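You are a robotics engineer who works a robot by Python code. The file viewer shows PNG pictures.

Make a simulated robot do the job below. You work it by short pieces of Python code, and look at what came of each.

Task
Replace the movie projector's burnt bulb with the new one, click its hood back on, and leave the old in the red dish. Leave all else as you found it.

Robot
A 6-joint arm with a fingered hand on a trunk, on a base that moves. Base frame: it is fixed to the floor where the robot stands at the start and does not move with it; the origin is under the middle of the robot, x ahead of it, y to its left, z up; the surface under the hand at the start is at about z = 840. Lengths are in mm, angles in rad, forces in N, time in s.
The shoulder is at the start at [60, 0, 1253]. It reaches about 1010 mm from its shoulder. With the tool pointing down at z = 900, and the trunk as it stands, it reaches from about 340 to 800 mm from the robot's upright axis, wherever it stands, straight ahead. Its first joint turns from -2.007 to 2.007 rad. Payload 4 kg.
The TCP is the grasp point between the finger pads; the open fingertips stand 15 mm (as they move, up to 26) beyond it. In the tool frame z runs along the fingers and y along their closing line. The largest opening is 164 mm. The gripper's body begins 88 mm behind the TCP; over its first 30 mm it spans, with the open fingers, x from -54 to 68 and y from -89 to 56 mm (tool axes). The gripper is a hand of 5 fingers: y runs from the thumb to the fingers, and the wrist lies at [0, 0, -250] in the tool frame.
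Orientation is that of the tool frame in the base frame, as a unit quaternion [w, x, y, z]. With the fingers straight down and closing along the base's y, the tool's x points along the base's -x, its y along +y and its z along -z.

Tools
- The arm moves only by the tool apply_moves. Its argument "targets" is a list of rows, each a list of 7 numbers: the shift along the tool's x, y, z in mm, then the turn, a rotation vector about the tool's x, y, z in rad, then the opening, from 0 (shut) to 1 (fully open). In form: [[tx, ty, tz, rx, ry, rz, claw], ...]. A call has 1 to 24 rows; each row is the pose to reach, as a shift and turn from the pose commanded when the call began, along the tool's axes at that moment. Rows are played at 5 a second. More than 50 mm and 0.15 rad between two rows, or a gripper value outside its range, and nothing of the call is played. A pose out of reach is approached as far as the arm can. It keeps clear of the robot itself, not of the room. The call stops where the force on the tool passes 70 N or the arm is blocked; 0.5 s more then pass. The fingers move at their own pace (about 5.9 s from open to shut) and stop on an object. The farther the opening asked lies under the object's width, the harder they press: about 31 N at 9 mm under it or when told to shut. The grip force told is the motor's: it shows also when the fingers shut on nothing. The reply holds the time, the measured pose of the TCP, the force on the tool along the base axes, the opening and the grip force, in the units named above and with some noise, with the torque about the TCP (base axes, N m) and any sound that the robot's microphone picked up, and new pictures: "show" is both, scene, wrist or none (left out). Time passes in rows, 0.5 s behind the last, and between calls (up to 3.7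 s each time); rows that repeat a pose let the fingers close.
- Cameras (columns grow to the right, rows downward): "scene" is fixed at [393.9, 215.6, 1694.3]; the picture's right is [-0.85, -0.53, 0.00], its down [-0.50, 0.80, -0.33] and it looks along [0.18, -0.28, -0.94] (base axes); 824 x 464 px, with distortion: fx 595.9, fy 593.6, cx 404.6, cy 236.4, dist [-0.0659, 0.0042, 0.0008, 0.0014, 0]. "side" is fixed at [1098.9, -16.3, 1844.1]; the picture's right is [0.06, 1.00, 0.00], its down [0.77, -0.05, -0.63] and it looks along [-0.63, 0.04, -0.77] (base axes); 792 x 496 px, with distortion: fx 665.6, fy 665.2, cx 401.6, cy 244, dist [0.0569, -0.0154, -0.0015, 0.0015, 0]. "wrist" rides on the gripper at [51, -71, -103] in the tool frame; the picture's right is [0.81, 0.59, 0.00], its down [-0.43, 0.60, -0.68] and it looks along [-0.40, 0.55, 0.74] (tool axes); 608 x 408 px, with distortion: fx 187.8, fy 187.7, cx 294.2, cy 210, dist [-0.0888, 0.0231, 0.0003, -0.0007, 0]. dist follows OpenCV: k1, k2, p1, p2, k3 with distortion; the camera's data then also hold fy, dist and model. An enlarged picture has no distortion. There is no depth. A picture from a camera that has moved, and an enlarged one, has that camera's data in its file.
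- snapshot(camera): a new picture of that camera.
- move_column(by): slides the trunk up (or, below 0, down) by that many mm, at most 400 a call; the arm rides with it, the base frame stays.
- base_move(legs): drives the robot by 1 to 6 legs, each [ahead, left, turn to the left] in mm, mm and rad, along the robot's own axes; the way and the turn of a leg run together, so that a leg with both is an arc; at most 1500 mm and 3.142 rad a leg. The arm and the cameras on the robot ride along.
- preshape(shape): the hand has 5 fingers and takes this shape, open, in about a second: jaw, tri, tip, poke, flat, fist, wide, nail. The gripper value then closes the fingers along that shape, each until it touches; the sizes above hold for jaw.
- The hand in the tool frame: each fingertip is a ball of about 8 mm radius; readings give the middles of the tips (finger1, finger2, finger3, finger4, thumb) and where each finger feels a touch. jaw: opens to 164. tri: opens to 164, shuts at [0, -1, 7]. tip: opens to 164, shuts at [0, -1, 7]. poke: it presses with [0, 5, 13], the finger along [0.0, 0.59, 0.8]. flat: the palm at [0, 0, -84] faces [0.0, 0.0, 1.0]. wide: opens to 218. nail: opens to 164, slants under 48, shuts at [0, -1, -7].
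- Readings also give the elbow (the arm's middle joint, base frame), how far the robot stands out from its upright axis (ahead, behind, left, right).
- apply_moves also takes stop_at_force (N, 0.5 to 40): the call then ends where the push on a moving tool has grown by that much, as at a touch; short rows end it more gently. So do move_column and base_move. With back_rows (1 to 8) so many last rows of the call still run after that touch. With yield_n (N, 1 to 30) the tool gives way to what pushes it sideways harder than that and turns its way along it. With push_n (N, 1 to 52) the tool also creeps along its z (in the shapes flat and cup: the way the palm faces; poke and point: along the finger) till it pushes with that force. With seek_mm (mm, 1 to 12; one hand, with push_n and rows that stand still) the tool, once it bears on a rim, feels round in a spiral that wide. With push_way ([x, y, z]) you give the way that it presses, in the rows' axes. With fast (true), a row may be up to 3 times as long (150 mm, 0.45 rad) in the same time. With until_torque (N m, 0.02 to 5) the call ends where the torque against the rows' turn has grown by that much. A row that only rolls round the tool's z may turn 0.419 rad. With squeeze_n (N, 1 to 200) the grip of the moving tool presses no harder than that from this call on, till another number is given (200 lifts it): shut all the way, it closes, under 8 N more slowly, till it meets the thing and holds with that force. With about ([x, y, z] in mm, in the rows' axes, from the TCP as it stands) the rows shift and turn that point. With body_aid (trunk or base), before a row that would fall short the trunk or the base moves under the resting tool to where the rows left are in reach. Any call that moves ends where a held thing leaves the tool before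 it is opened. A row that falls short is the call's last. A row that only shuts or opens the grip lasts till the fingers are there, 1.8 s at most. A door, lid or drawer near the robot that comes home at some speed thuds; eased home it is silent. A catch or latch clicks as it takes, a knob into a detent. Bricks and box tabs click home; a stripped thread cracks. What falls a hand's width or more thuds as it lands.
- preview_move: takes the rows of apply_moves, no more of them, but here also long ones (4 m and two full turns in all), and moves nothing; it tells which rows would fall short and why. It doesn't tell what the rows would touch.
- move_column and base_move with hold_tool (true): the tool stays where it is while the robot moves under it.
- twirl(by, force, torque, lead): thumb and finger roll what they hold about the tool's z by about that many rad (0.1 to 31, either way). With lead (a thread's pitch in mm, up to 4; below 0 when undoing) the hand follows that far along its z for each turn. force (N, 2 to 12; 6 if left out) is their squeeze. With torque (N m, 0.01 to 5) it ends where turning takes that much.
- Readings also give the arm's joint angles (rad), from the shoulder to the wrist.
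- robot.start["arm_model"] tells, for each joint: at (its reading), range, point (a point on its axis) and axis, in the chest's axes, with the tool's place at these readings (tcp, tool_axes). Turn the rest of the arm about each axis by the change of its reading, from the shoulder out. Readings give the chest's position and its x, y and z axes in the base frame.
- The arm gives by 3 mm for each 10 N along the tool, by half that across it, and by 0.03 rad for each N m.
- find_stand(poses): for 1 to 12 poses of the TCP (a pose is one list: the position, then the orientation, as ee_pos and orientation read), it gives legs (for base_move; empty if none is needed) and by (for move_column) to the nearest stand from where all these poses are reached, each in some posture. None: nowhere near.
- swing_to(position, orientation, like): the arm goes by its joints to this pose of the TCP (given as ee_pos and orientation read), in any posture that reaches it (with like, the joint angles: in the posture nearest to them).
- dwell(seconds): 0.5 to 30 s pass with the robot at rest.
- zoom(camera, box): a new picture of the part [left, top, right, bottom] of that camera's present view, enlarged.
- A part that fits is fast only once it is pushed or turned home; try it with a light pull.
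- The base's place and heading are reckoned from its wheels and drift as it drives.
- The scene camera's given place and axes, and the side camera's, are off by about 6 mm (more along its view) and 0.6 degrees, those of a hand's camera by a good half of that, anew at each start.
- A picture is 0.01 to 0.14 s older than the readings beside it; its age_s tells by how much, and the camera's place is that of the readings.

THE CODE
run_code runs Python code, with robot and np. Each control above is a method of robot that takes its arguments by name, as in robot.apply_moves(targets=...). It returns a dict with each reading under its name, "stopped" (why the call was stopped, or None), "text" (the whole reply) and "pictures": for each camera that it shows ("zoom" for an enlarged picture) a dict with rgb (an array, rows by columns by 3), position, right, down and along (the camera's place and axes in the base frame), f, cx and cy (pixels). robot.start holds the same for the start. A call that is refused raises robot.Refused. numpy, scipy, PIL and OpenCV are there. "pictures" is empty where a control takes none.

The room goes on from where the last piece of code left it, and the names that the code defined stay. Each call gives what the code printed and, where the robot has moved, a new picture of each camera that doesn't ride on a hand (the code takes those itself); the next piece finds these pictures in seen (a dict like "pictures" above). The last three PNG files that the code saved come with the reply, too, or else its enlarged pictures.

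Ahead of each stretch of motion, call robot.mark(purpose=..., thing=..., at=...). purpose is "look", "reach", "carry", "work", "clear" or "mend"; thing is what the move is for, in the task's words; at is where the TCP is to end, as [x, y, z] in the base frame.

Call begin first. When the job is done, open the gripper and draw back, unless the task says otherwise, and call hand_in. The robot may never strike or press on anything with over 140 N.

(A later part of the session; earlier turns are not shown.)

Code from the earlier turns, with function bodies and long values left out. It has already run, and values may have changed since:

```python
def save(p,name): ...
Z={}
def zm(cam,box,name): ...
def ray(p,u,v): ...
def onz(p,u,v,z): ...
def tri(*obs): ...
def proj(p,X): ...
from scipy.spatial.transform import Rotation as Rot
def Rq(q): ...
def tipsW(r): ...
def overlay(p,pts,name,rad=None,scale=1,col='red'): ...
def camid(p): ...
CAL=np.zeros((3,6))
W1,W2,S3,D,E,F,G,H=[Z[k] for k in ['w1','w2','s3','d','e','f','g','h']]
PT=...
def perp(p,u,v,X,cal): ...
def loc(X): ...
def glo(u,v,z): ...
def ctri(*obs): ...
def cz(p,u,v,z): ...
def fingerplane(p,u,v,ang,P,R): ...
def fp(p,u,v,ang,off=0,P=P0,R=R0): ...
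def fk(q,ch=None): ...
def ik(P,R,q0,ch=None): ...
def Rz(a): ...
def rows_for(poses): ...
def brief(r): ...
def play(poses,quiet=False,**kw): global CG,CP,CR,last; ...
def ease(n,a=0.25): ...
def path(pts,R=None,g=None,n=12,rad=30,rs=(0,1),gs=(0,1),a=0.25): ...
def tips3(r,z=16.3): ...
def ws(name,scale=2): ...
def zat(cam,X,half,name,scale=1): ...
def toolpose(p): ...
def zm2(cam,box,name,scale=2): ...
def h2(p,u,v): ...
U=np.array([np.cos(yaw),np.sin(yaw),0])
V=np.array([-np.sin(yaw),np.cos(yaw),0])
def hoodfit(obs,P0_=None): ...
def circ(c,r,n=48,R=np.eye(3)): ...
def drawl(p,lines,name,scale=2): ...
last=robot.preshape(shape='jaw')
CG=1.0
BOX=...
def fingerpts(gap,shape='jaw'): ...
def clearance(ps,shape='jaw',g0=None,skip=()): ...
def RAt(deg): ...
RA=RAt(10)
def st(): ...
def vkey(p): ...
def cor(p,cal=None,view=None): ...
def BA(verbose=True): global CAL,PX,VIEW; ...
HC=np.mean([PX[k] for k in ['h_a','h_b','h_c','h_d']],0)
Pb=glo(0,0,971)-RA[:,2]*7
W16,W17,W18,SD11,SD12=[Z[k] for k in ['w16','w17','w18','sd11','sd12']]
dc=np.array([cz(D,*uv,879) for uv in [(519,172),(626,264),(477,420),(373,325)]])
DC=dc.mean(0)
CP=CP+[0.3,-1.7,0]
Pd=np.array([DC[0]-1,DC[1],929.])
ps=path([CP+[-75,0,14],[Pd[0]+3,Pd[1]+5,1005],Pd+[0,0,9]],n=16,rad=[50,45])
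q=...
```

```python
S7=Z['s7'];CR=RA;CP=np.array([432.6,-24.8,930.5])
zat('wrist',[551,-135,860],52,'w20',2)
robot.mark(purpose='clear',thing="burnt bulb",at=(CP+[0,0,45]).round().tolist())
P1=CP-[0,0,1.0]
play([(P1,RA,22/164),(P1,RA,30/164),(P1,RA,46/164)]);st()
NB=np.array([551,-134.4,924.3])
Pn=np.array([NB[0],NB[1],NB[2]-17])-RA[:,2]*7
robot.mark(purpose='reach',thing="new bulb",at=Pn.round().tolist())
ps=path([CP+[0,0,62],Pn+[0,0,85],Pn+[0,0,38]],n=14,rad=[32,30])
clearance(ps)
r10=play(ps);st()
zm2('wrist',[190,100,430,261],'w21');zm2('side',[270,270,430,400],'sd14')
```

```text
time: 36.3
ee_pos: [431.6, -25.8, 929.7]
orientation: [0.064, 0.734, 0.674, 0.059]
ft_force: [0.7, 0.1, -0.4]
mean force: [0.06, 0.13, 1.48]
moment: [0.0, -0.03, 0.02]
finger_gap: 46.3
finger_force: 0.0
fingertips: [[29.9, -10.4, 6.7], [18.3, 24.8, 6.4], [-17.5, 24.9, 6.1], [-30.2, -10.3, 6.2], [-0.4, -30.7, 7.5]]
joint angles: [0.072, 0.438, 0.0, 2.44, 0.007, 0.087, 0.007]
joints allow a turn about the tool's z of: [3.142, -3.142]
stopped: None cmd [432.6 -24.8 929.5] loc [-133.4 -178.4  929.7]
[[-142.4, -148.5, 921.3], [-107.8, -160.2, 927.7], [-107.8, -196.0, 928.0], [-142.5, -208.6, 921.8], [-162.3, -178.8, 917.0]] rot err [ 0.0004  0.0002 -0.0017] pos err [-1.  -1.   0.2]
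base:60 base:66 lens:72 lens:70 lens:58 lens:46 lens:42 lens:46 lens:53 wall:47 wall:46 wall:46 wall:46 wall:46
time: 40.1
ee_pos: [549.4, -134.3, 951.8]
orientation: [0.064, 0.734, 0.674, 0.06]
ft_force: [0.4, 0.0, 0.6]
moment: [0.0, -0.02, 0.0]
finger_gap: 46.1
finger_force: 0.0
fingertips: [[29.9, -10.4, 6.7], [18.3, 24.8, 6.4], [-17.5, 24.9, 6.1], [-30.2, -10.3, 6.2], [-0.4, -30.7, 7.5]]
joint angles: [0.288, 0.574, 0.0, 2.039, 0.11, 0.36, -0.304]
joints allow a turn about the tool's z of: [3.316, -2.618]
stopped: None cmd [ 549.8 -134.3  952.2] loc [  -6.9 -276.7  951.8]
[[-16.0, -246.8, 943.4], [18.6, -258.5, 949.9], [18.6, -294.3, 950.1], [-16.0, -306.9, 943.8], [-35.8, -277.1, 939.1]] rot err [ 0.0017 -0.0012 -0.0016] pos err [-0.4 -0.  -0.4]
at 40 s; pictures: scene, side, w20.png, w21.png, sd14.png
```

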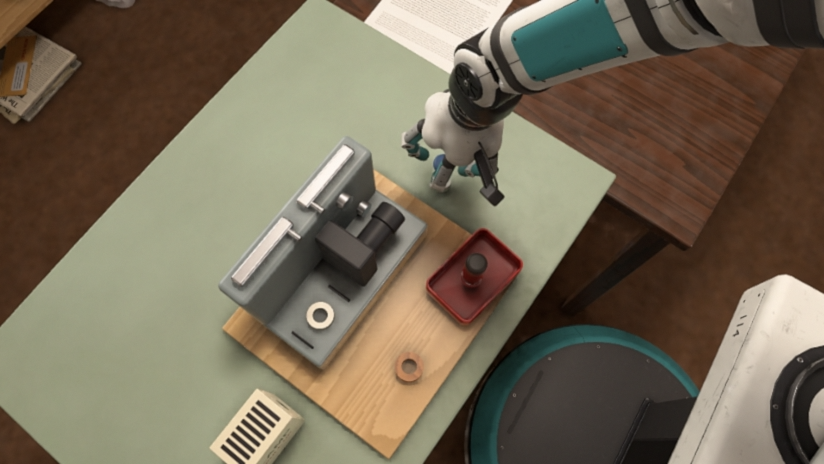

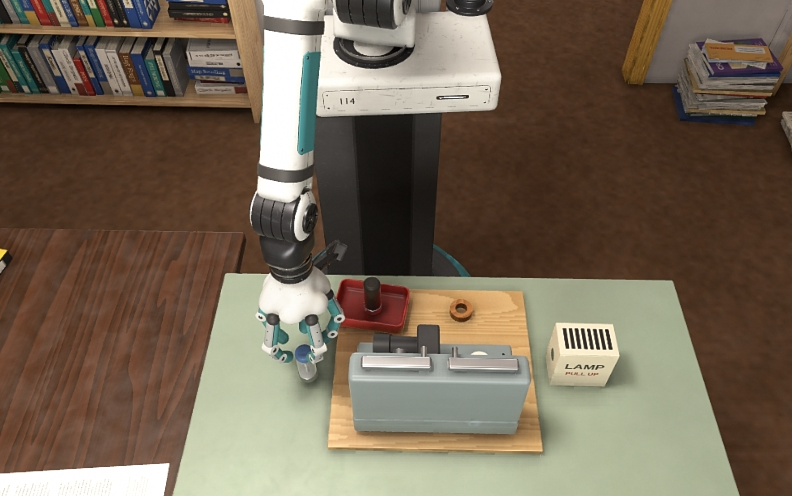

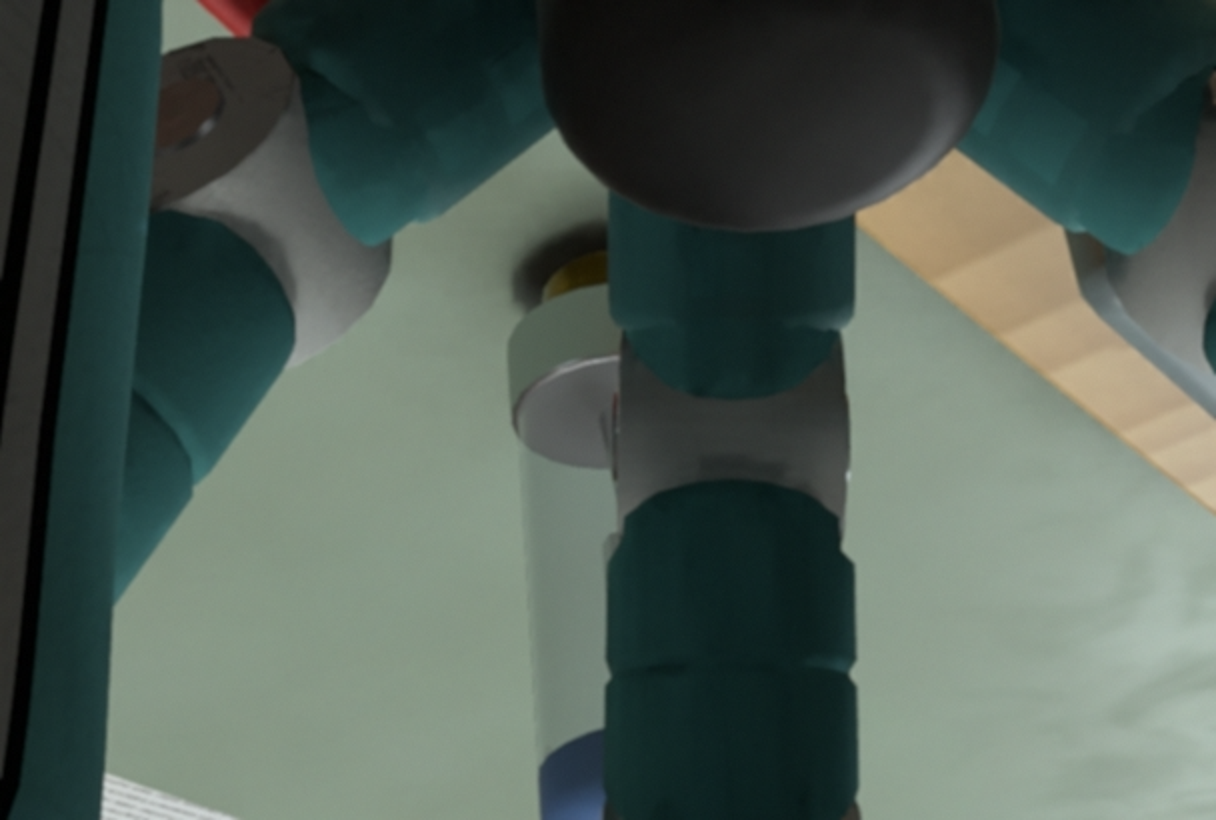

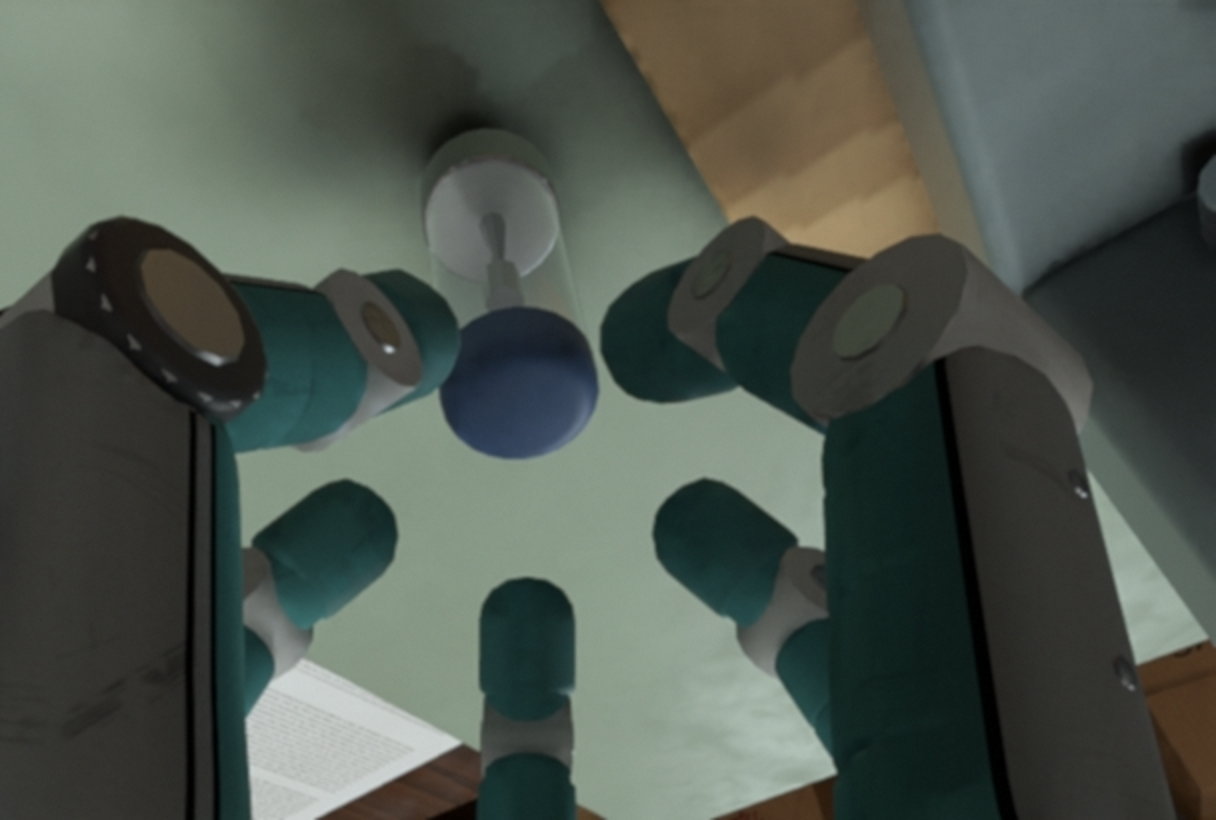

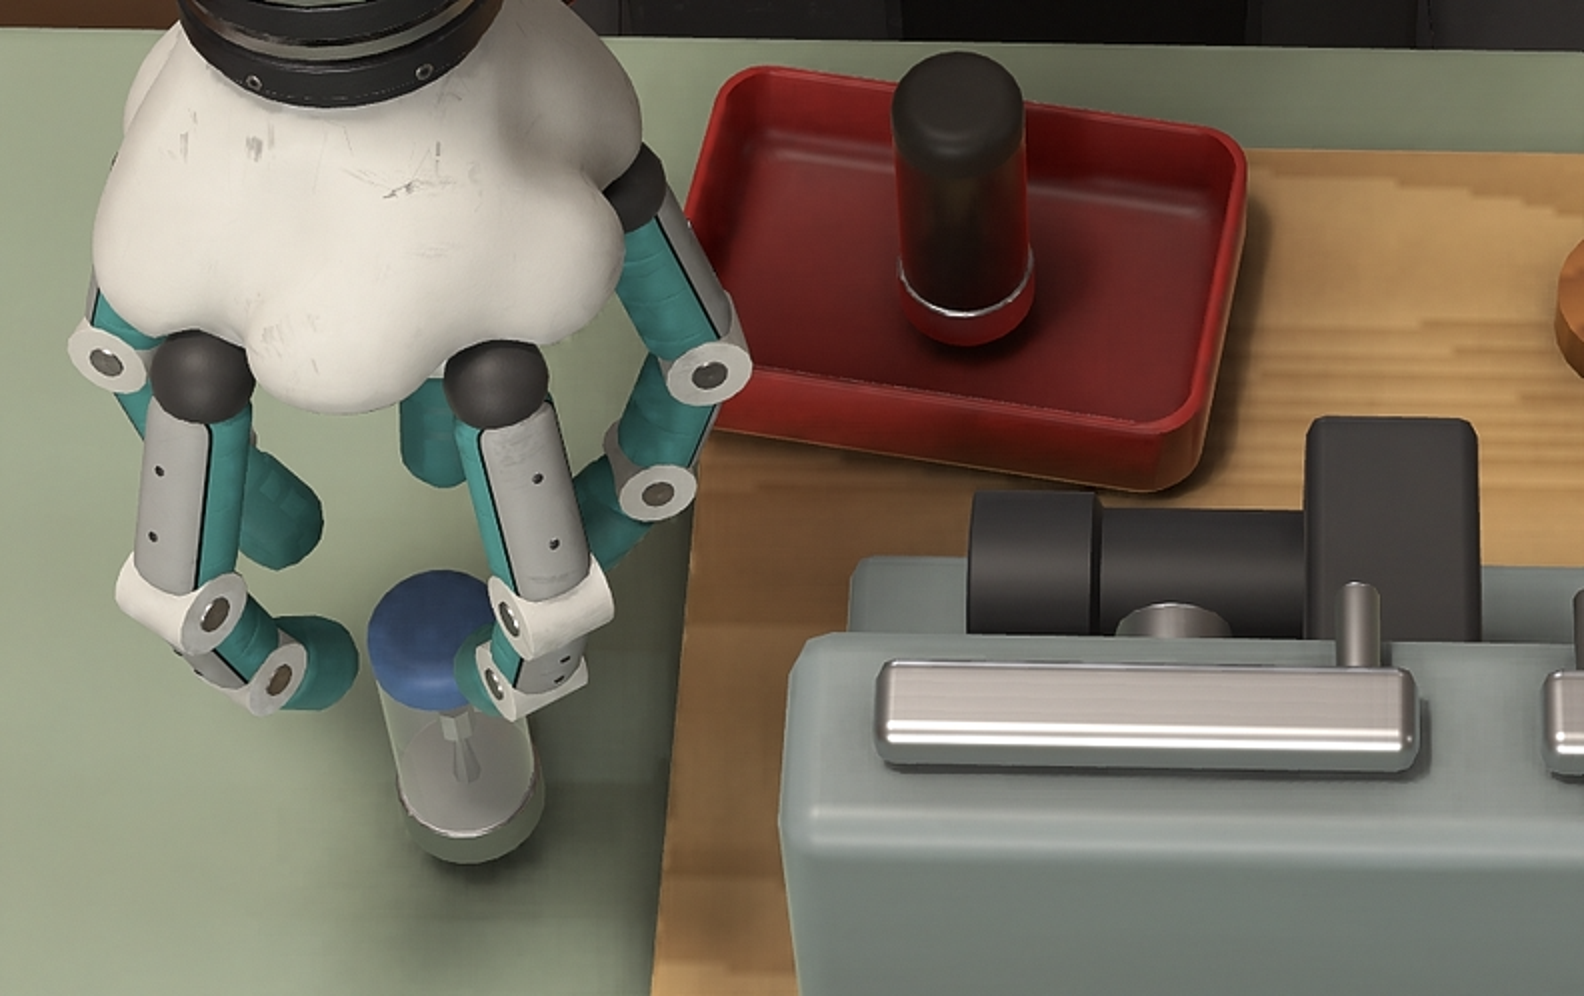

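```python
W21=Z['w21']
a=cz(*h2(W21,491,220),863.5);b=cz(*h2(W21,520,409),924.3);print(a,b,toolpose(W21)[0])
if np.linalg.norm(a[:2]-NB[:2])<3:
    Pn=Pn+np.r_[(a[:2]-NB[:2])*0.6,0]
    r11=play(path([Pn],g=38/164,n=6));st()
    zm2('wrist',[190,100,430,261],'w22');zat('side',NB,60,'sd15',2)
```

```text
[ 550.6853189  -133.48826488  863.5       ] [ 551.76469384 -134.31872118  924.3       ] [ 549.95774785 -134.6426889   952.05930286]
time: 41.6
ee_pos: [548.2, -134.8, 914.1]
orientation: [0.064, 0.734, 0.674, 0.06]
ft_force: [-0.9, -0.3, 1.1]
moment: [0.0, 0.02, 0.03]
finger_gap: 37.7
finger_force: 0.1
fingertips: [[25.5, -8.3, 6.6], [15.7, 22.3, 5.9], [-15.6, 22.2, 6.9], [-25.9, -8.6, 7.8], [1.1, -27.6, 6.5]]
joint angles: [0.288, 0.665, 0.0, 2.018, 0.136, 0.29, -0.332]
joints allow a turn about the tool's z of: [3.316, -2.618]
stopped: None cmd [ 549.6 -133.8  914.2] loc [  -8.1 -277.3  914.1]
[[-15.1, -251.8, 906.2], [14.9, -261.7, 912.2], [15.0, -293.0, 911.2], [-15.2, -303.2, 904.9], [-34.1, -276.2, 902.9]] rot err [ 0.0017 -0.0012 -0.0016] pos err [-1.4 -1.  -0.1]
at 42 s; pictures: scene, side, w22.png, sd15.png
```

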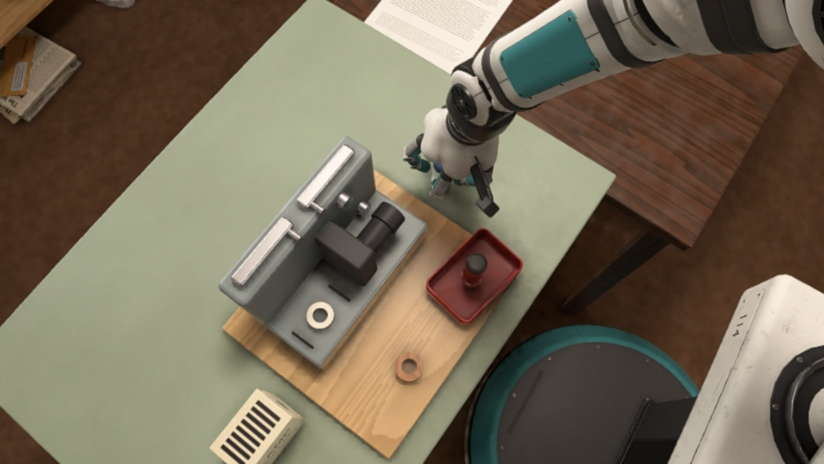

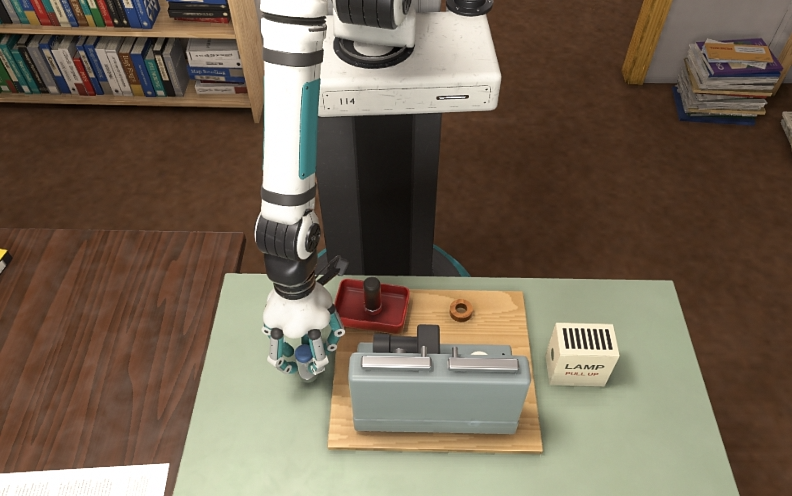

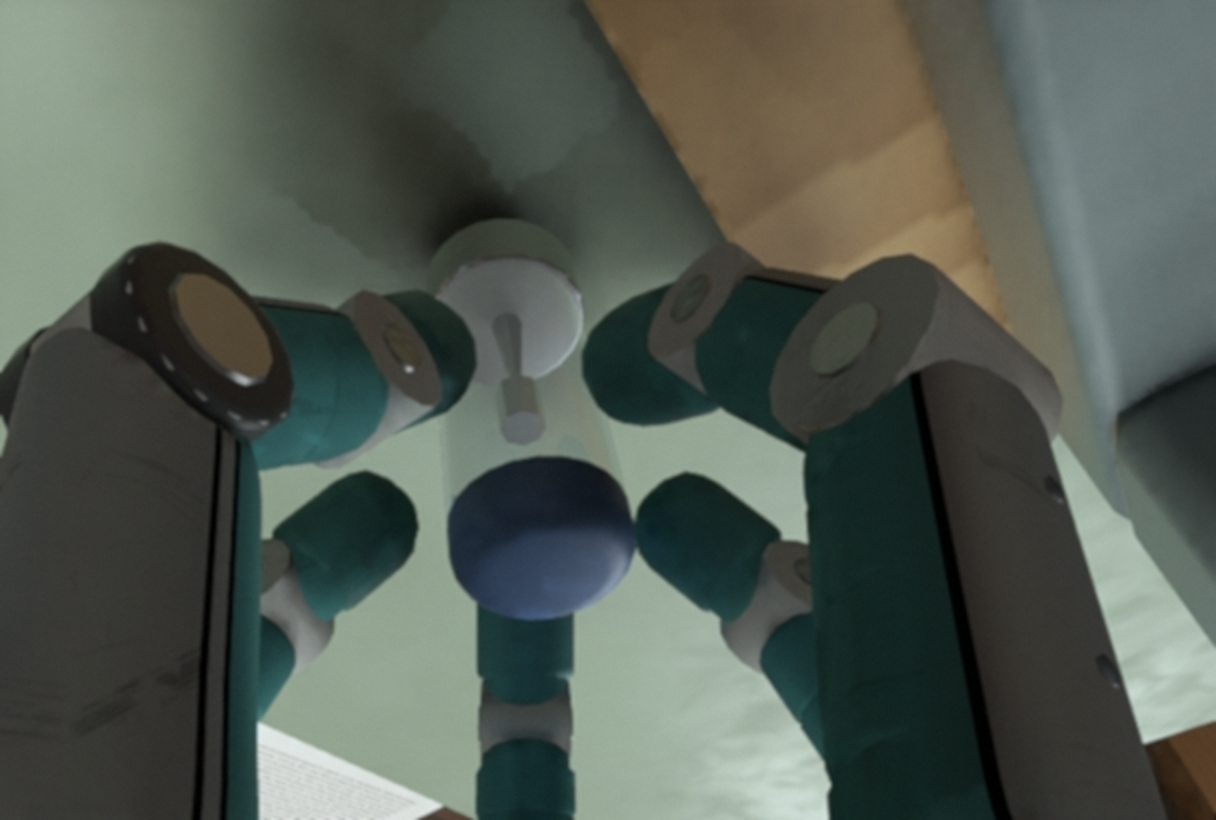

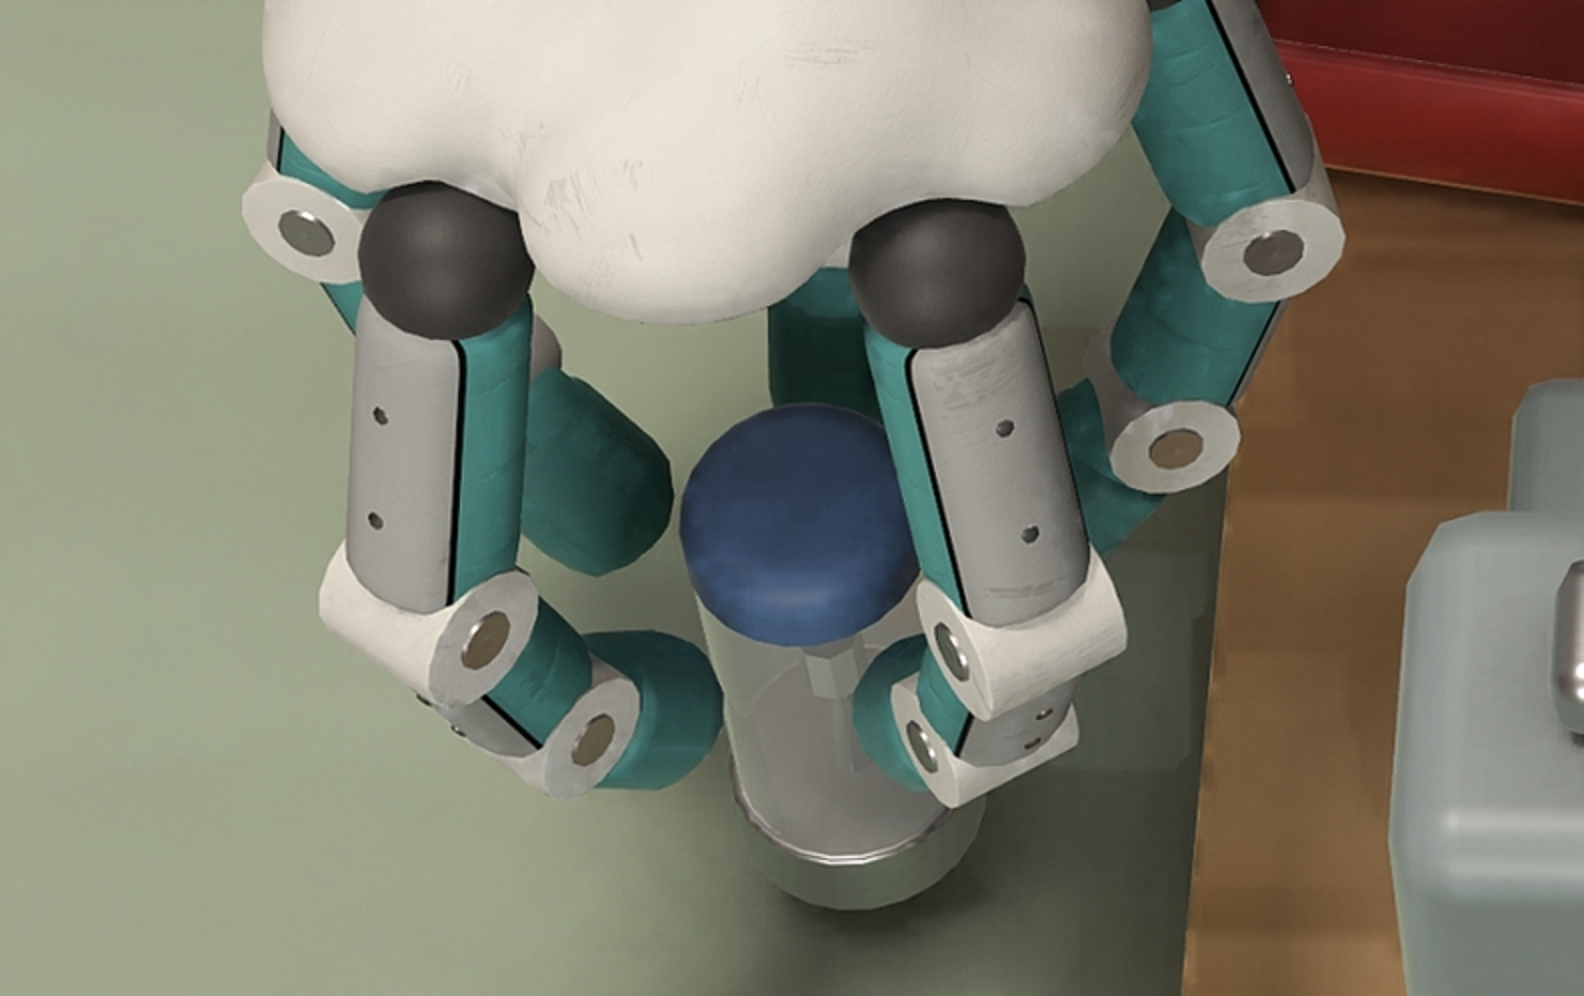

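```python
r12=play([(Pn,RA,30/164),(Pn,RA,14/164),(Pn,RA,14/164)],squeeze_n=22);st()
if 22<r12['finger_gap']<31 and r12['finger_force']>15:
    Ps=glo(0,0,970.5)-RA[:,2]*7
    robot.mark(purpose='carry',thing="new bulb to the socket",at=Ps.round().tolist())
    ps=path([Pn+[-5,0,90],glo(-58,-185,1022),glo(-58,-55,1028),Ps+[0,0,50],Ps+[0,0,24]],n=22,rad=[45,50,40,16])
    clearance(ps,g0=24/164)
    def bulbclear(ps):
        out=[]
        for P,R,g in ps:
            W=np.array([P+[1,0,-z] for z in (0,20,40,60)]);Lc=np.stack([(W-HC)@U,(W-HC)@V,W[:,2]],1)
            out.append(round(min(np.linalg.norm(np.maximum(0,np.maximum(np.array(lo)-Lc,Lc-np.array(hi))),axis=1).min()-15 for k,(lo,hi) in BOX.items() if k!='table')))
        return out
    bc=bulbclear(ps);print(bc)
    if min(bc)>10:
        r13=play(ps);st()
        zm2('wrist',[190,100,430,261],'w23');zat('side',glo(0,0,1000),70,'sd16',2);zat('wrist',glo(0,0,925),52,'w24',2)
```

```text
time: 43.0
ee_pos: [547.9, -134.8, 914.2]
orientation: [0.064, 0.734, 0.674, 0.06]
ft_force: [0.2, -0.1, -0.4]
mean force: [-0.1, -0.01, 0.03]
moment: [0.02, 0.04, -0.02]
finger_gap: 32.9
finger_force: 22.2
fingertips: [[19.5, -6.1, 4.1], [12.1, 15.6, 5.0], [-11.3, 16.4, 4.8], [-18.0, -5.7, 4.2], [-0.2, -19.0, 4.1]]
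touch: [[13.9, -5.7, 4.5], [9.2, 11.8, 3.6], [-7.9, 11.8, 4.3], [-13.0, -4.2, 3.7], [0.1, -13.8, 4.6]]
joint angles: [0.288, 0.665, 0.0, 2.019, 0.136, 0.288, -0.332]
joints allow a turn about the tool's z of: [3.316, -2.618]
stopped: None cmd [ 549.6 -133.8  914.2] loc [  -8.4 -277.4  914.2]
[[-13.6, -257.8, 909.1], [7.9, -265.3, 912.0], [8.6, -288.7, 912.3], [-13.3, -295.3, 909.0], [-26.4, -277.5, 906.8]] rot err [ 0.0017 -0.0012 -0.0016] pos err [-1.7 -1.   0. ]
at 43 s; pictures: scene, side
```

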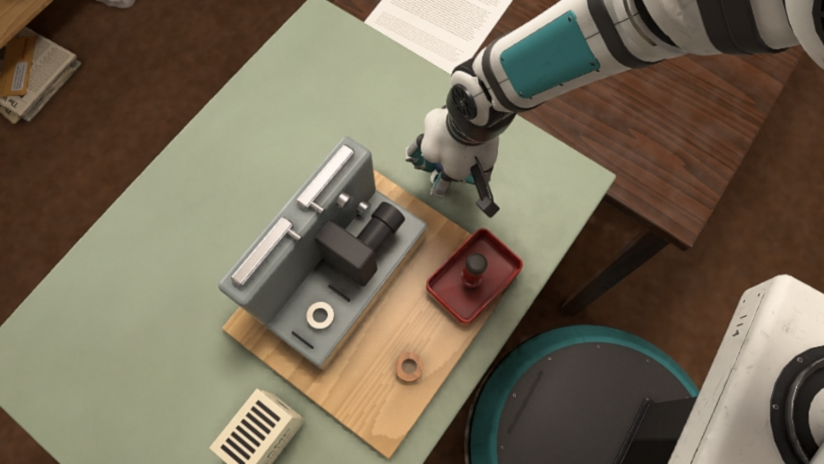

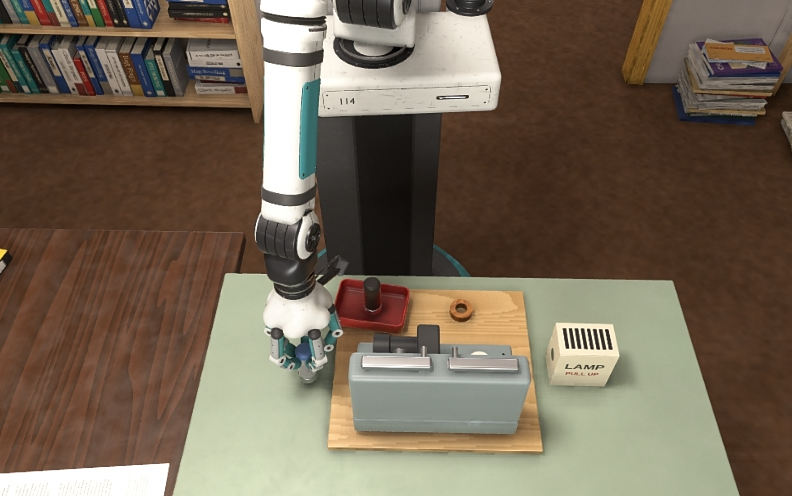

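```python
zm2('wrist',[190,100,430,261],'w23');zat('side',NB,60,'sd16',2)
Ps=glo(0,0,970.5)-RA[:,2]*7
ps=path([Pn+[-5,0,90],glo(-58,-185,1022),glo(-58,-55,1028),Ps+[0,0,50],Ps+[0,0,22]],n=22,rad=[45,50,40,16])
clearance(ps,g0=24/164)
def bulbclear(ps):
    out=[]
    for P,R,g in ps:
        W=np.array([P+[1,0,-z] for z in (0,20,40,60)]);Lc=np.stack([(W-HC)@U,(W-HC)@V,W[:,2]],1)
        out.append(round(min(np.linalg.norm(np.maximum(0,np.maximum(np.array(lo)-Lc,Lc-np.array(hi))),axis=1).min()-15 for k,(lo,hi) in BOX.items() if k!='table')))
    return out
print(bulbclear(ps))
```

```text
base:45 base:50 wall:50 wall:51 wall:50 wall:48 wall:48 lens:49 lens:40 lens:37 lens:41 gate:41 gate:32 gate:32 gate:32 gate:29 gate:32 pin1:28 pin1:20 pin1:15 pin1:12 pin1:10
[69, 69, 69, 69, 67, 62, 52, 42, 30, 22, 22, 24, 24, 20, 17, 13, 20, 34, 41, 31, 22, 16]
at 43 s; pictures: w23.png, sd16.png
```

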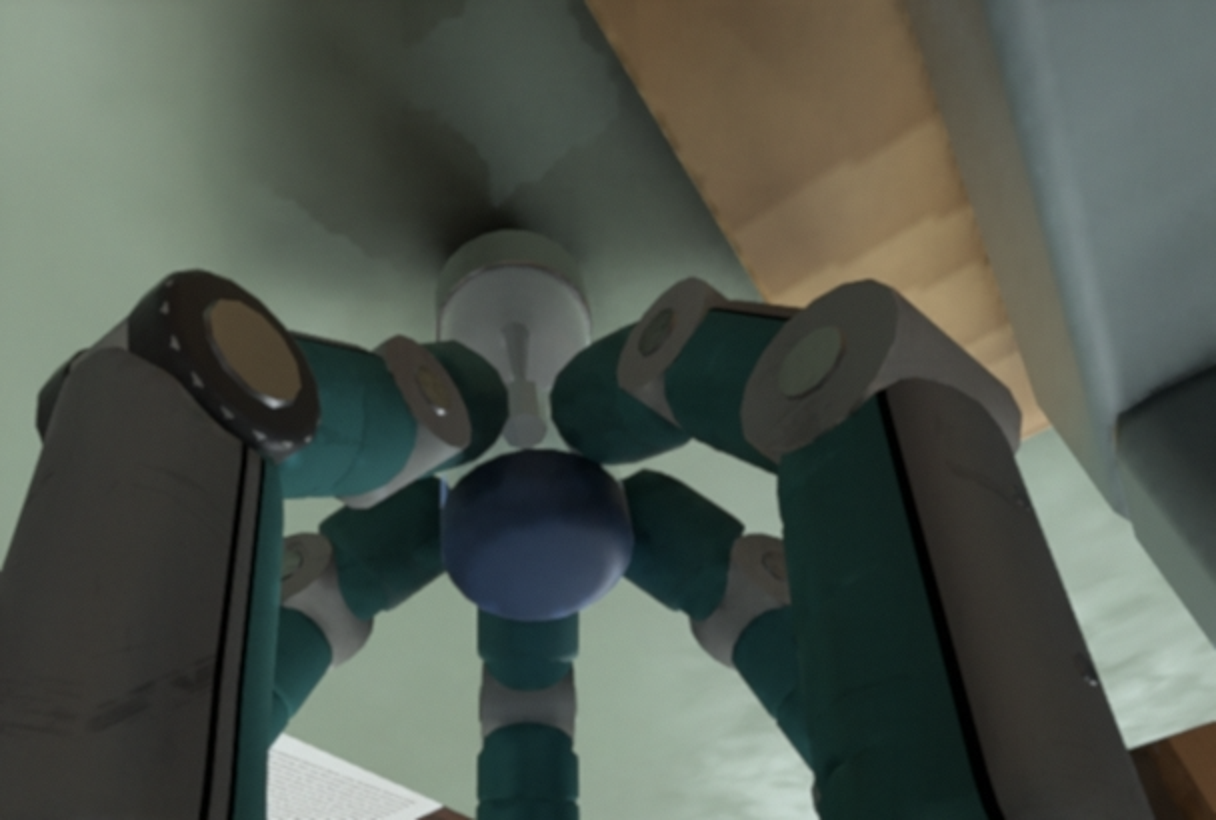

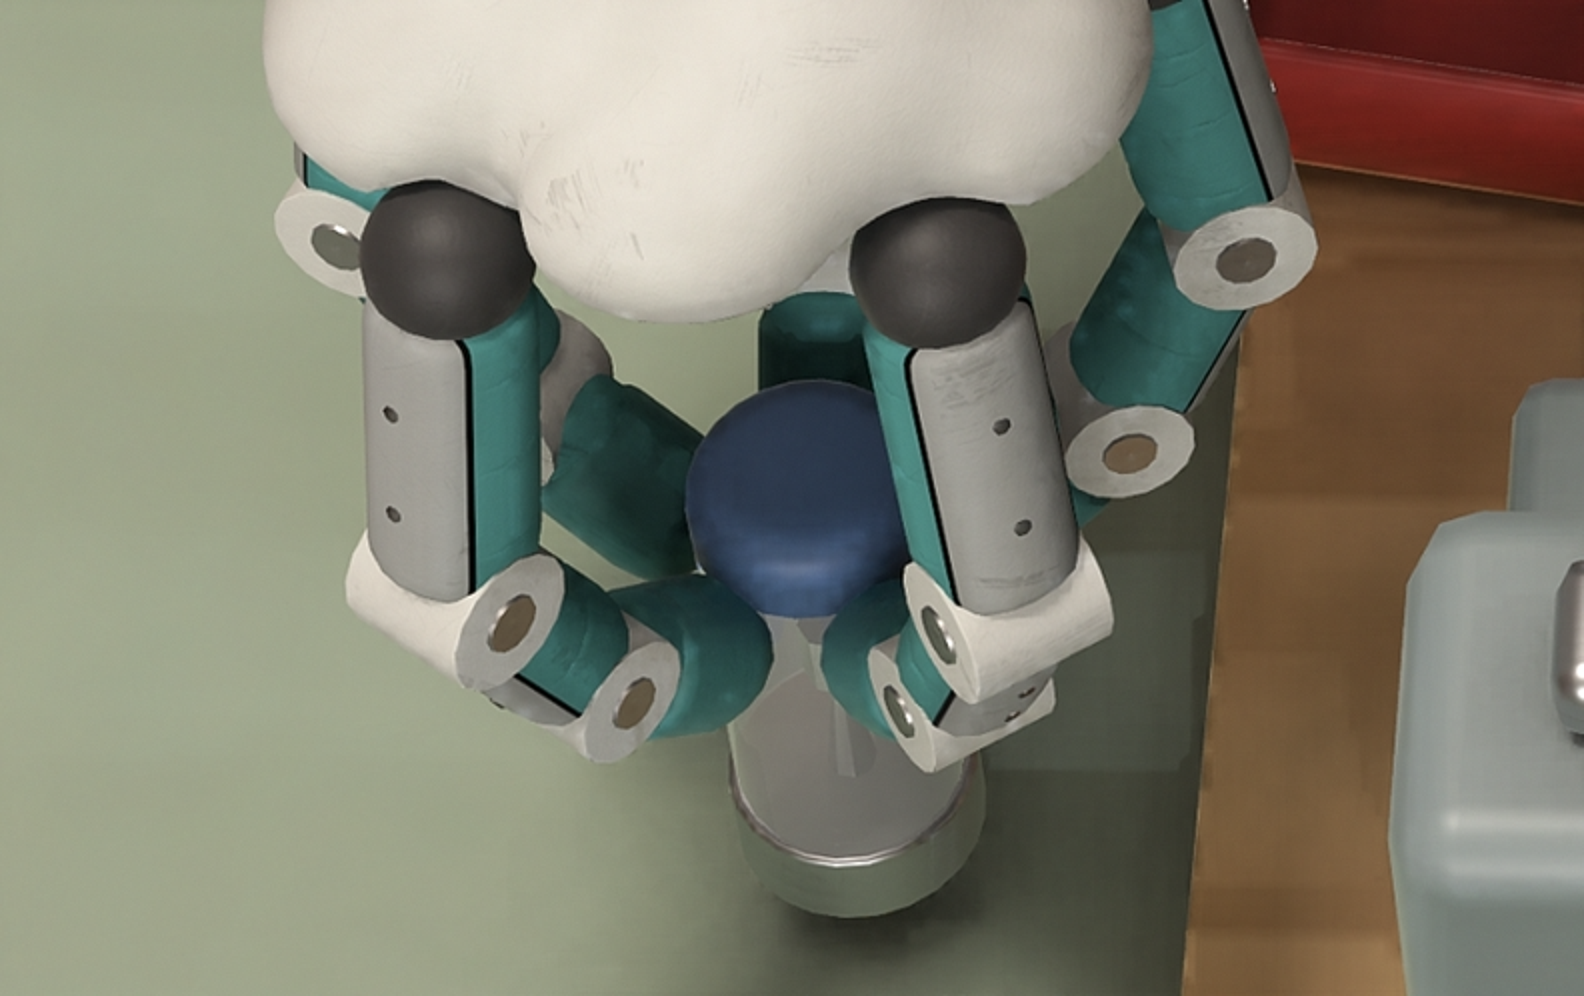

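```python
W22,W23,SD15,SD16=[Z[k] for k in ['w22','w23','sd15','sd16']]
W23=dict(W23)
for k in ('position','right','down','along'): W23[k]=W22[k]
c0=ctri(h2(W22,542,538),h2(SD15,802,525));c1=ctri(h2(W23,537.5,535),h2(SD16,808,498.5))
k0=ctri(h2(W22,508,322),h2(SD15,848,760));k1=ctri(h2(W23,515,331),h2(SD16,848,765))
print(c0,c1,k0,k1,sep='\n')
d0=c0[0]-k0[0];d1=c1[0]-k1[0];ax=d1/np.linalg.norm(d1)-d0/np.linalg.norm(d0)+[0,0,1];print(np.degrees(ax[:2]))
```

```text
(array([ 550.5, -134.1,  917.8]), [0.6, 0.6])
(array([ 547.9, -133.2,  919.4]), [0.7, 0.7])
(array([ 551.1, -134.6,  861.5]), [0.7, 0.7])
(array([ 552.7, -134.3,  863.1]), [0.7, 0.7])
[-4.25576462  0.60640334]
at 43 s; pictures: none, as the robot has not moved
```

```python
RI=Rot.from_rotvec(np.radians([0.4,0,0])).as_matrix()@RAt(6.2)
Ps=np.array([579.4-0.3,140.8-1.2,977.0])
robot.mark(purpose='carry',thing="new bulb to the socket",at=Ps.round().tolist())
ps=path([Pn+[-5,0,90],glo(-60,-185,1022),glo(-62,-45,1028),Ps+[0,0,50],Ps+[0,0,20]],RI,n=22,rad=[45,50,40,16],rs=(.15,.85))
clearance(ps,g0=24/164);print(bulbclear(ps))
r13=play(ps);st()
zm2('wrist',[190,100,430,261],'w25');zat('side',glo(0,0,1000),70,'sd17',2);zat('wrist',glo(0,0,925),52,'w24',2)
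```

```text
base:45 base:50 wall:50 wall:51 wall:49 wall:48 wall:49 lens:49 lens:40 lens:38 lens:42 gate:40 gate:33 gate:34 gate:33 gate:31 gate:35 pin1:27 pin1:16 pin1:11 pin1:7 pin1:5
[69, 69, 69, 69, 67, 61, 51, 41, 30, 23, 25, 27, 25, 23, 22, 20, 25, 36, 40, 29, 20, 14]
time: 48.0
ee_pos: [578.2, 140.5, 998.0]
orientation: [0.038, 0.734, 0.677, 0.04]
ft_force: [-0.4, 0.7, -0.3]
moment: [-0.01, 0.01, 0.01]
finger_gap: 33.2
finger_force: 22.1
fingertips: [[19.5, -6.1, 4.1], [10.5, 16.6, 4.3], [-11.5, 15.8, 4.8], [-18.0, -5.7, 4.2], [-0.2, -19.0, 4.1]]
touch: [[13.9, -4.7, 3.9], [9.3, 11.6, 2.8], [-8.7, 11.7, 3.9], [-13.3, -4.0, 4.2], [0.0, -13.6, 6.0]]
joint angles: [-0.276, 0.555, 0.0, 1.888, -0.056, 0.592, 0.403]
joints allow a turn about the tool's z of: [2.618, -3.316]
stopped: None cmd [579.1 139.6 997. ] loc [ -1.1  -0.5 998. ]
[[-6.8, 19.0, 993.4], [15.8, 10.1, 995.6], [15.1, -11.9, 994.9], [-6.3, -18.5, 993.1], [-19.6, -0.7, 991.8]] rot err [ 0.0001 -0.0025  0.0031] pos err [-0.9  0.9  1. ]
at 48 s; pictures: scene, side, w25.png, sd17.png, w24.png
```

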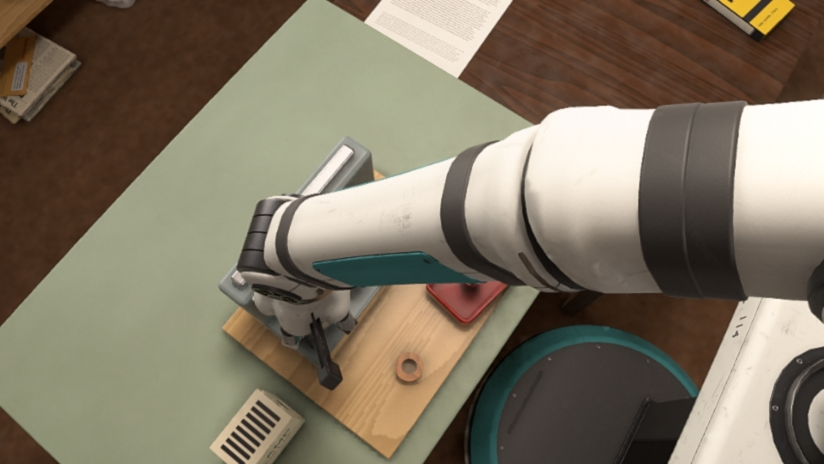

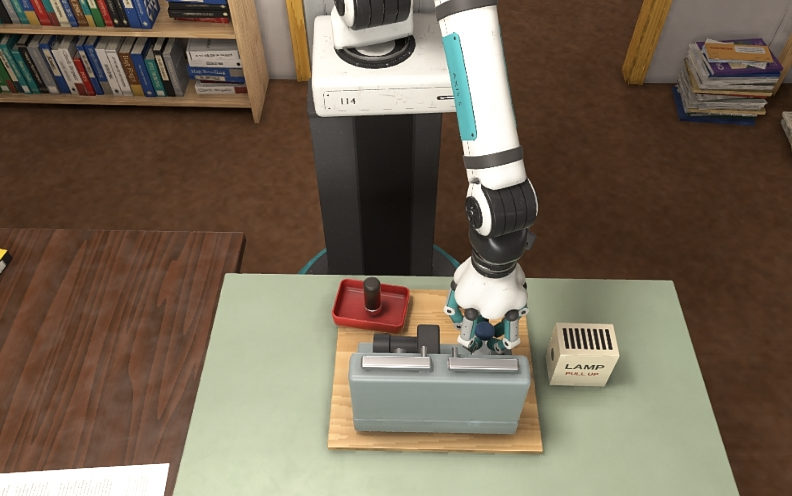

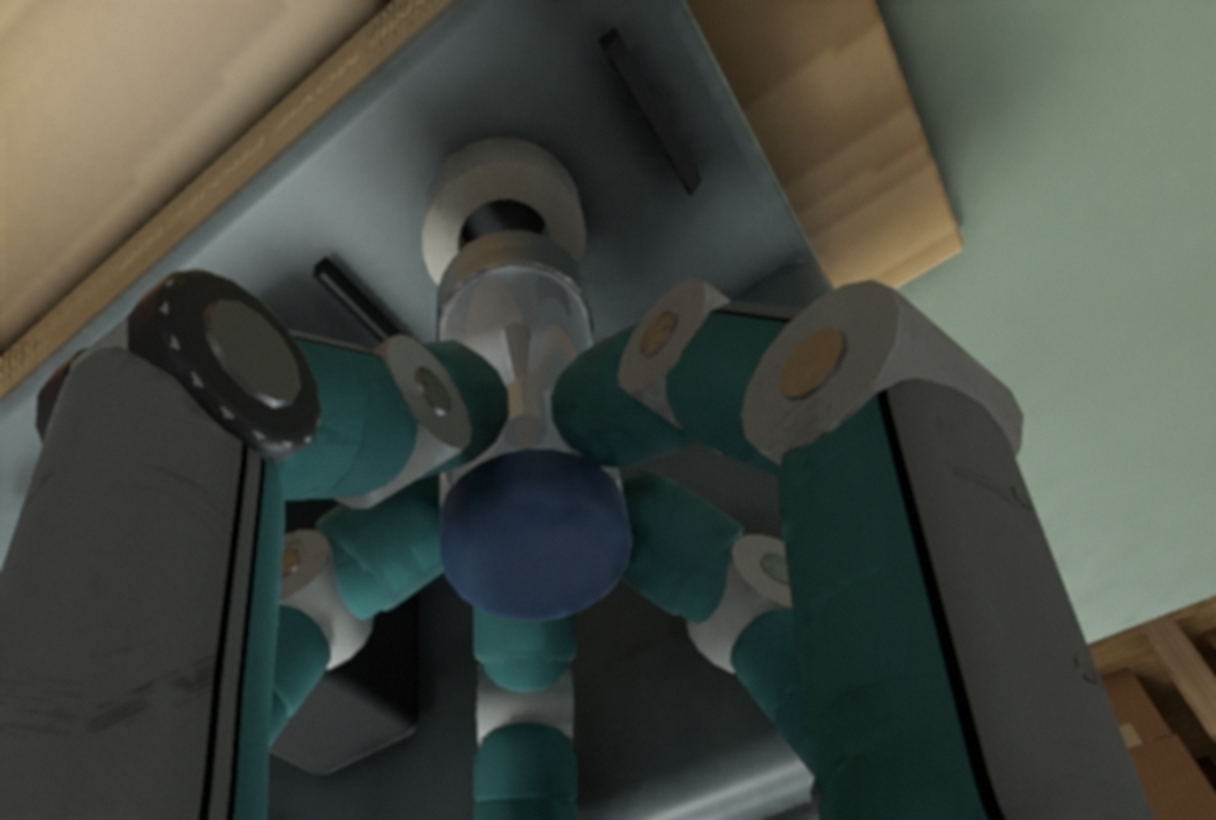

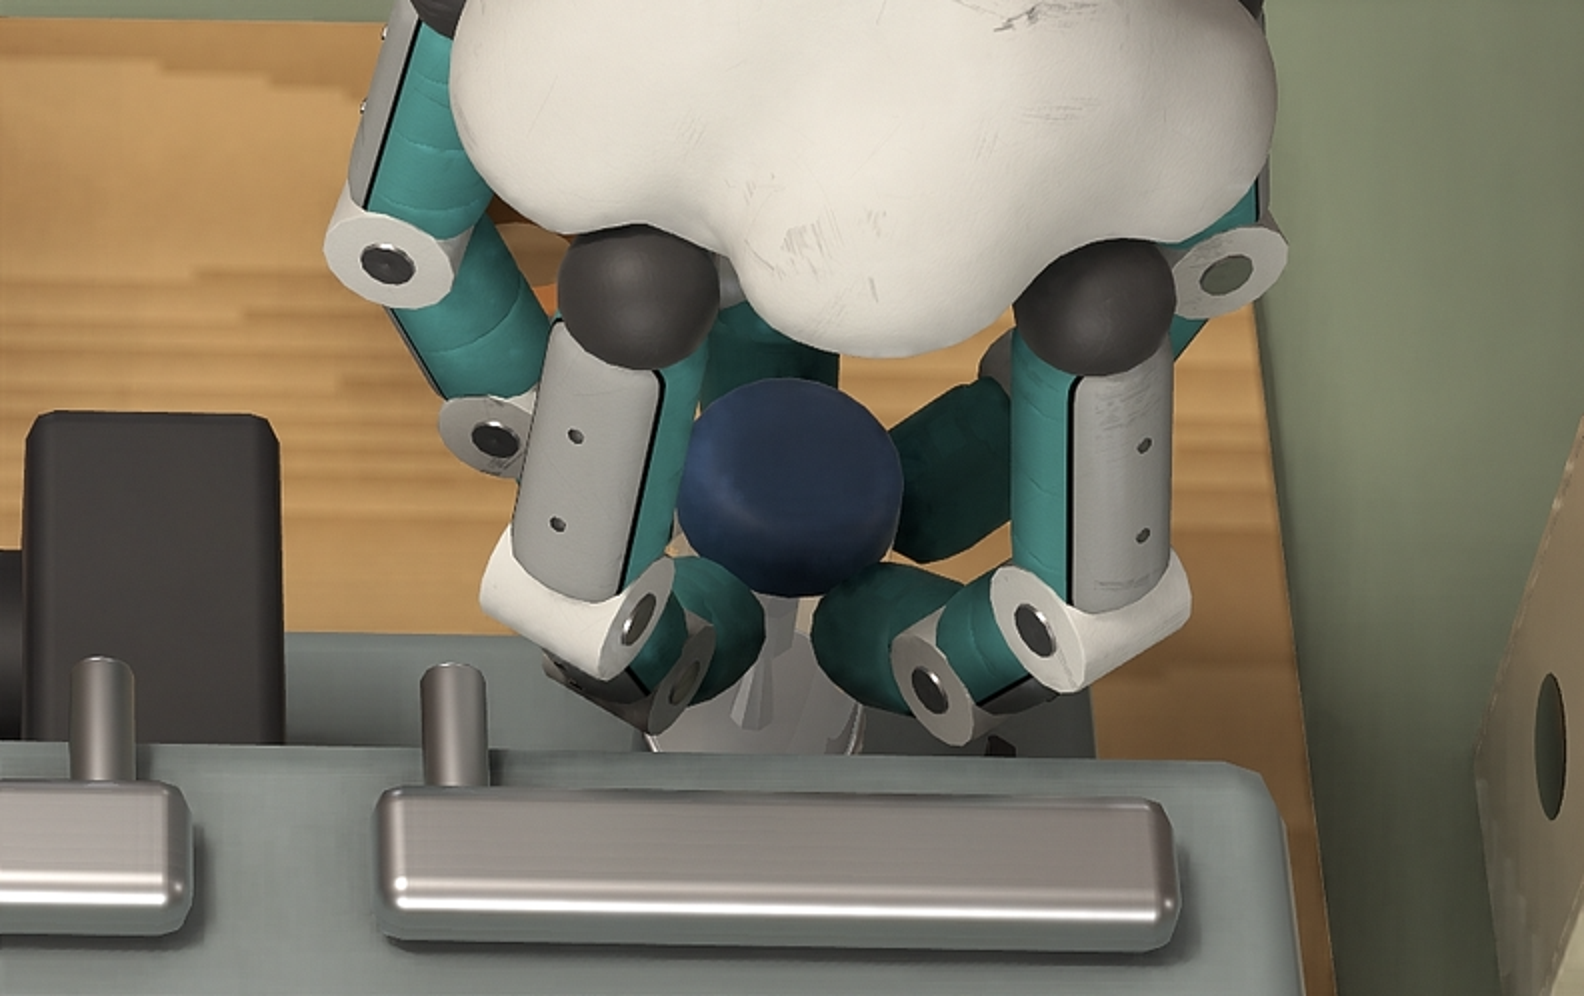

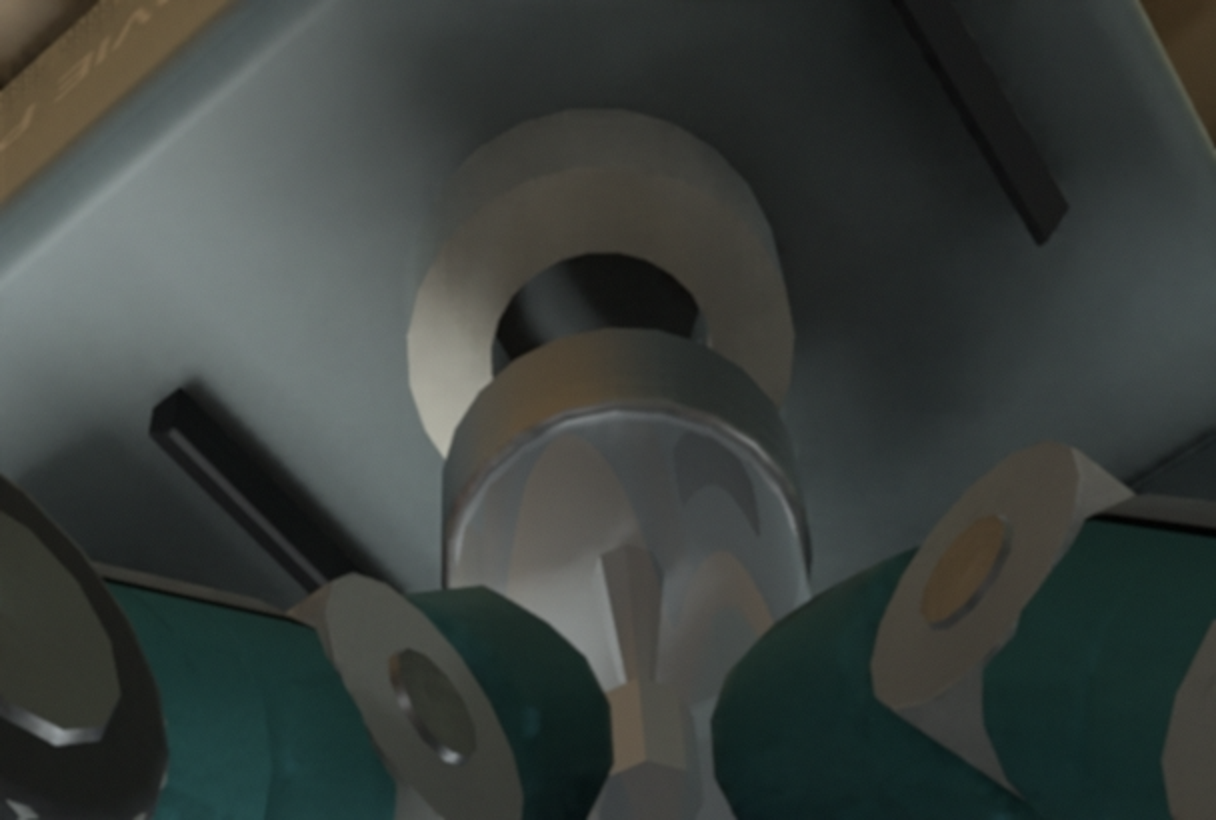

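```python
W24,W25,SD17=Z['w24'],Z['w25'],Z['sd17']
PT['sock']=[h2(S7,830,460),h2(W18,594,383),h2(W24,601,353)]
PT['rib1f']+=[h2(W18,167,470),h2(W24,162,435)]
PT['rib2b']+=[h2(W18,1019,270),h2(W24,1040,246)]
PT['board_fl']+=[h2(W17,939,186),h2(W25,961,248)]
PT['n_cap']=[h2(W25,536.5,534.5),h2(SD17,790,488)]
PT['n_col']=[h2(W24,627,565),h2(SD17,751,716)]
BA(False)
for k in ('sock','n_cap','n_col','oldtop','rib1f','rib2f','rib2b'): print(k,PX[k].round(1),[round(float(np.linalg.norm(perp(*o,PX[k],CAL))),1) for o in PT[k]])
print(np.mean([PX[k] for k in ['h_a','h_b','h_c','h_d']],0))
d=PX['n_cap']-PX['n_col'];d/=np.linalg.norm(d);print(np.degrees(d[:2]),'tip',PX['n_col']-23*d)
```

```text
sock [579.8 140.6 911.2] [0.0, 0.0, 0.0]
n_cap [ 579.2  140.3 1002.3] [0.2, 0.1]
n_col [580.1 140.3 946. ] [0.2, 0.1]
oldtop [579.2 140.6 987.4] [0.1, 0.0, 0.2]
rib1f [558.4 103.9 909.8] [0.4, 0.5, 0.4, 0.2, 0.3]
rib2f [564.3 180.2 909.6] [0.3, 0.4, 0.2, 0.5]
rib2b [599.5 177.2 910.2] [0.3, 0.6, 0.2, 0.2, 0.3]
[ 579.31429053  140.84493802 1001.56404346]
[-0.97695607  0.02548352] tip [580.51631677 140.2884916  923.04172611]
at 48 s; pictures: none, as the robot has not moved
```

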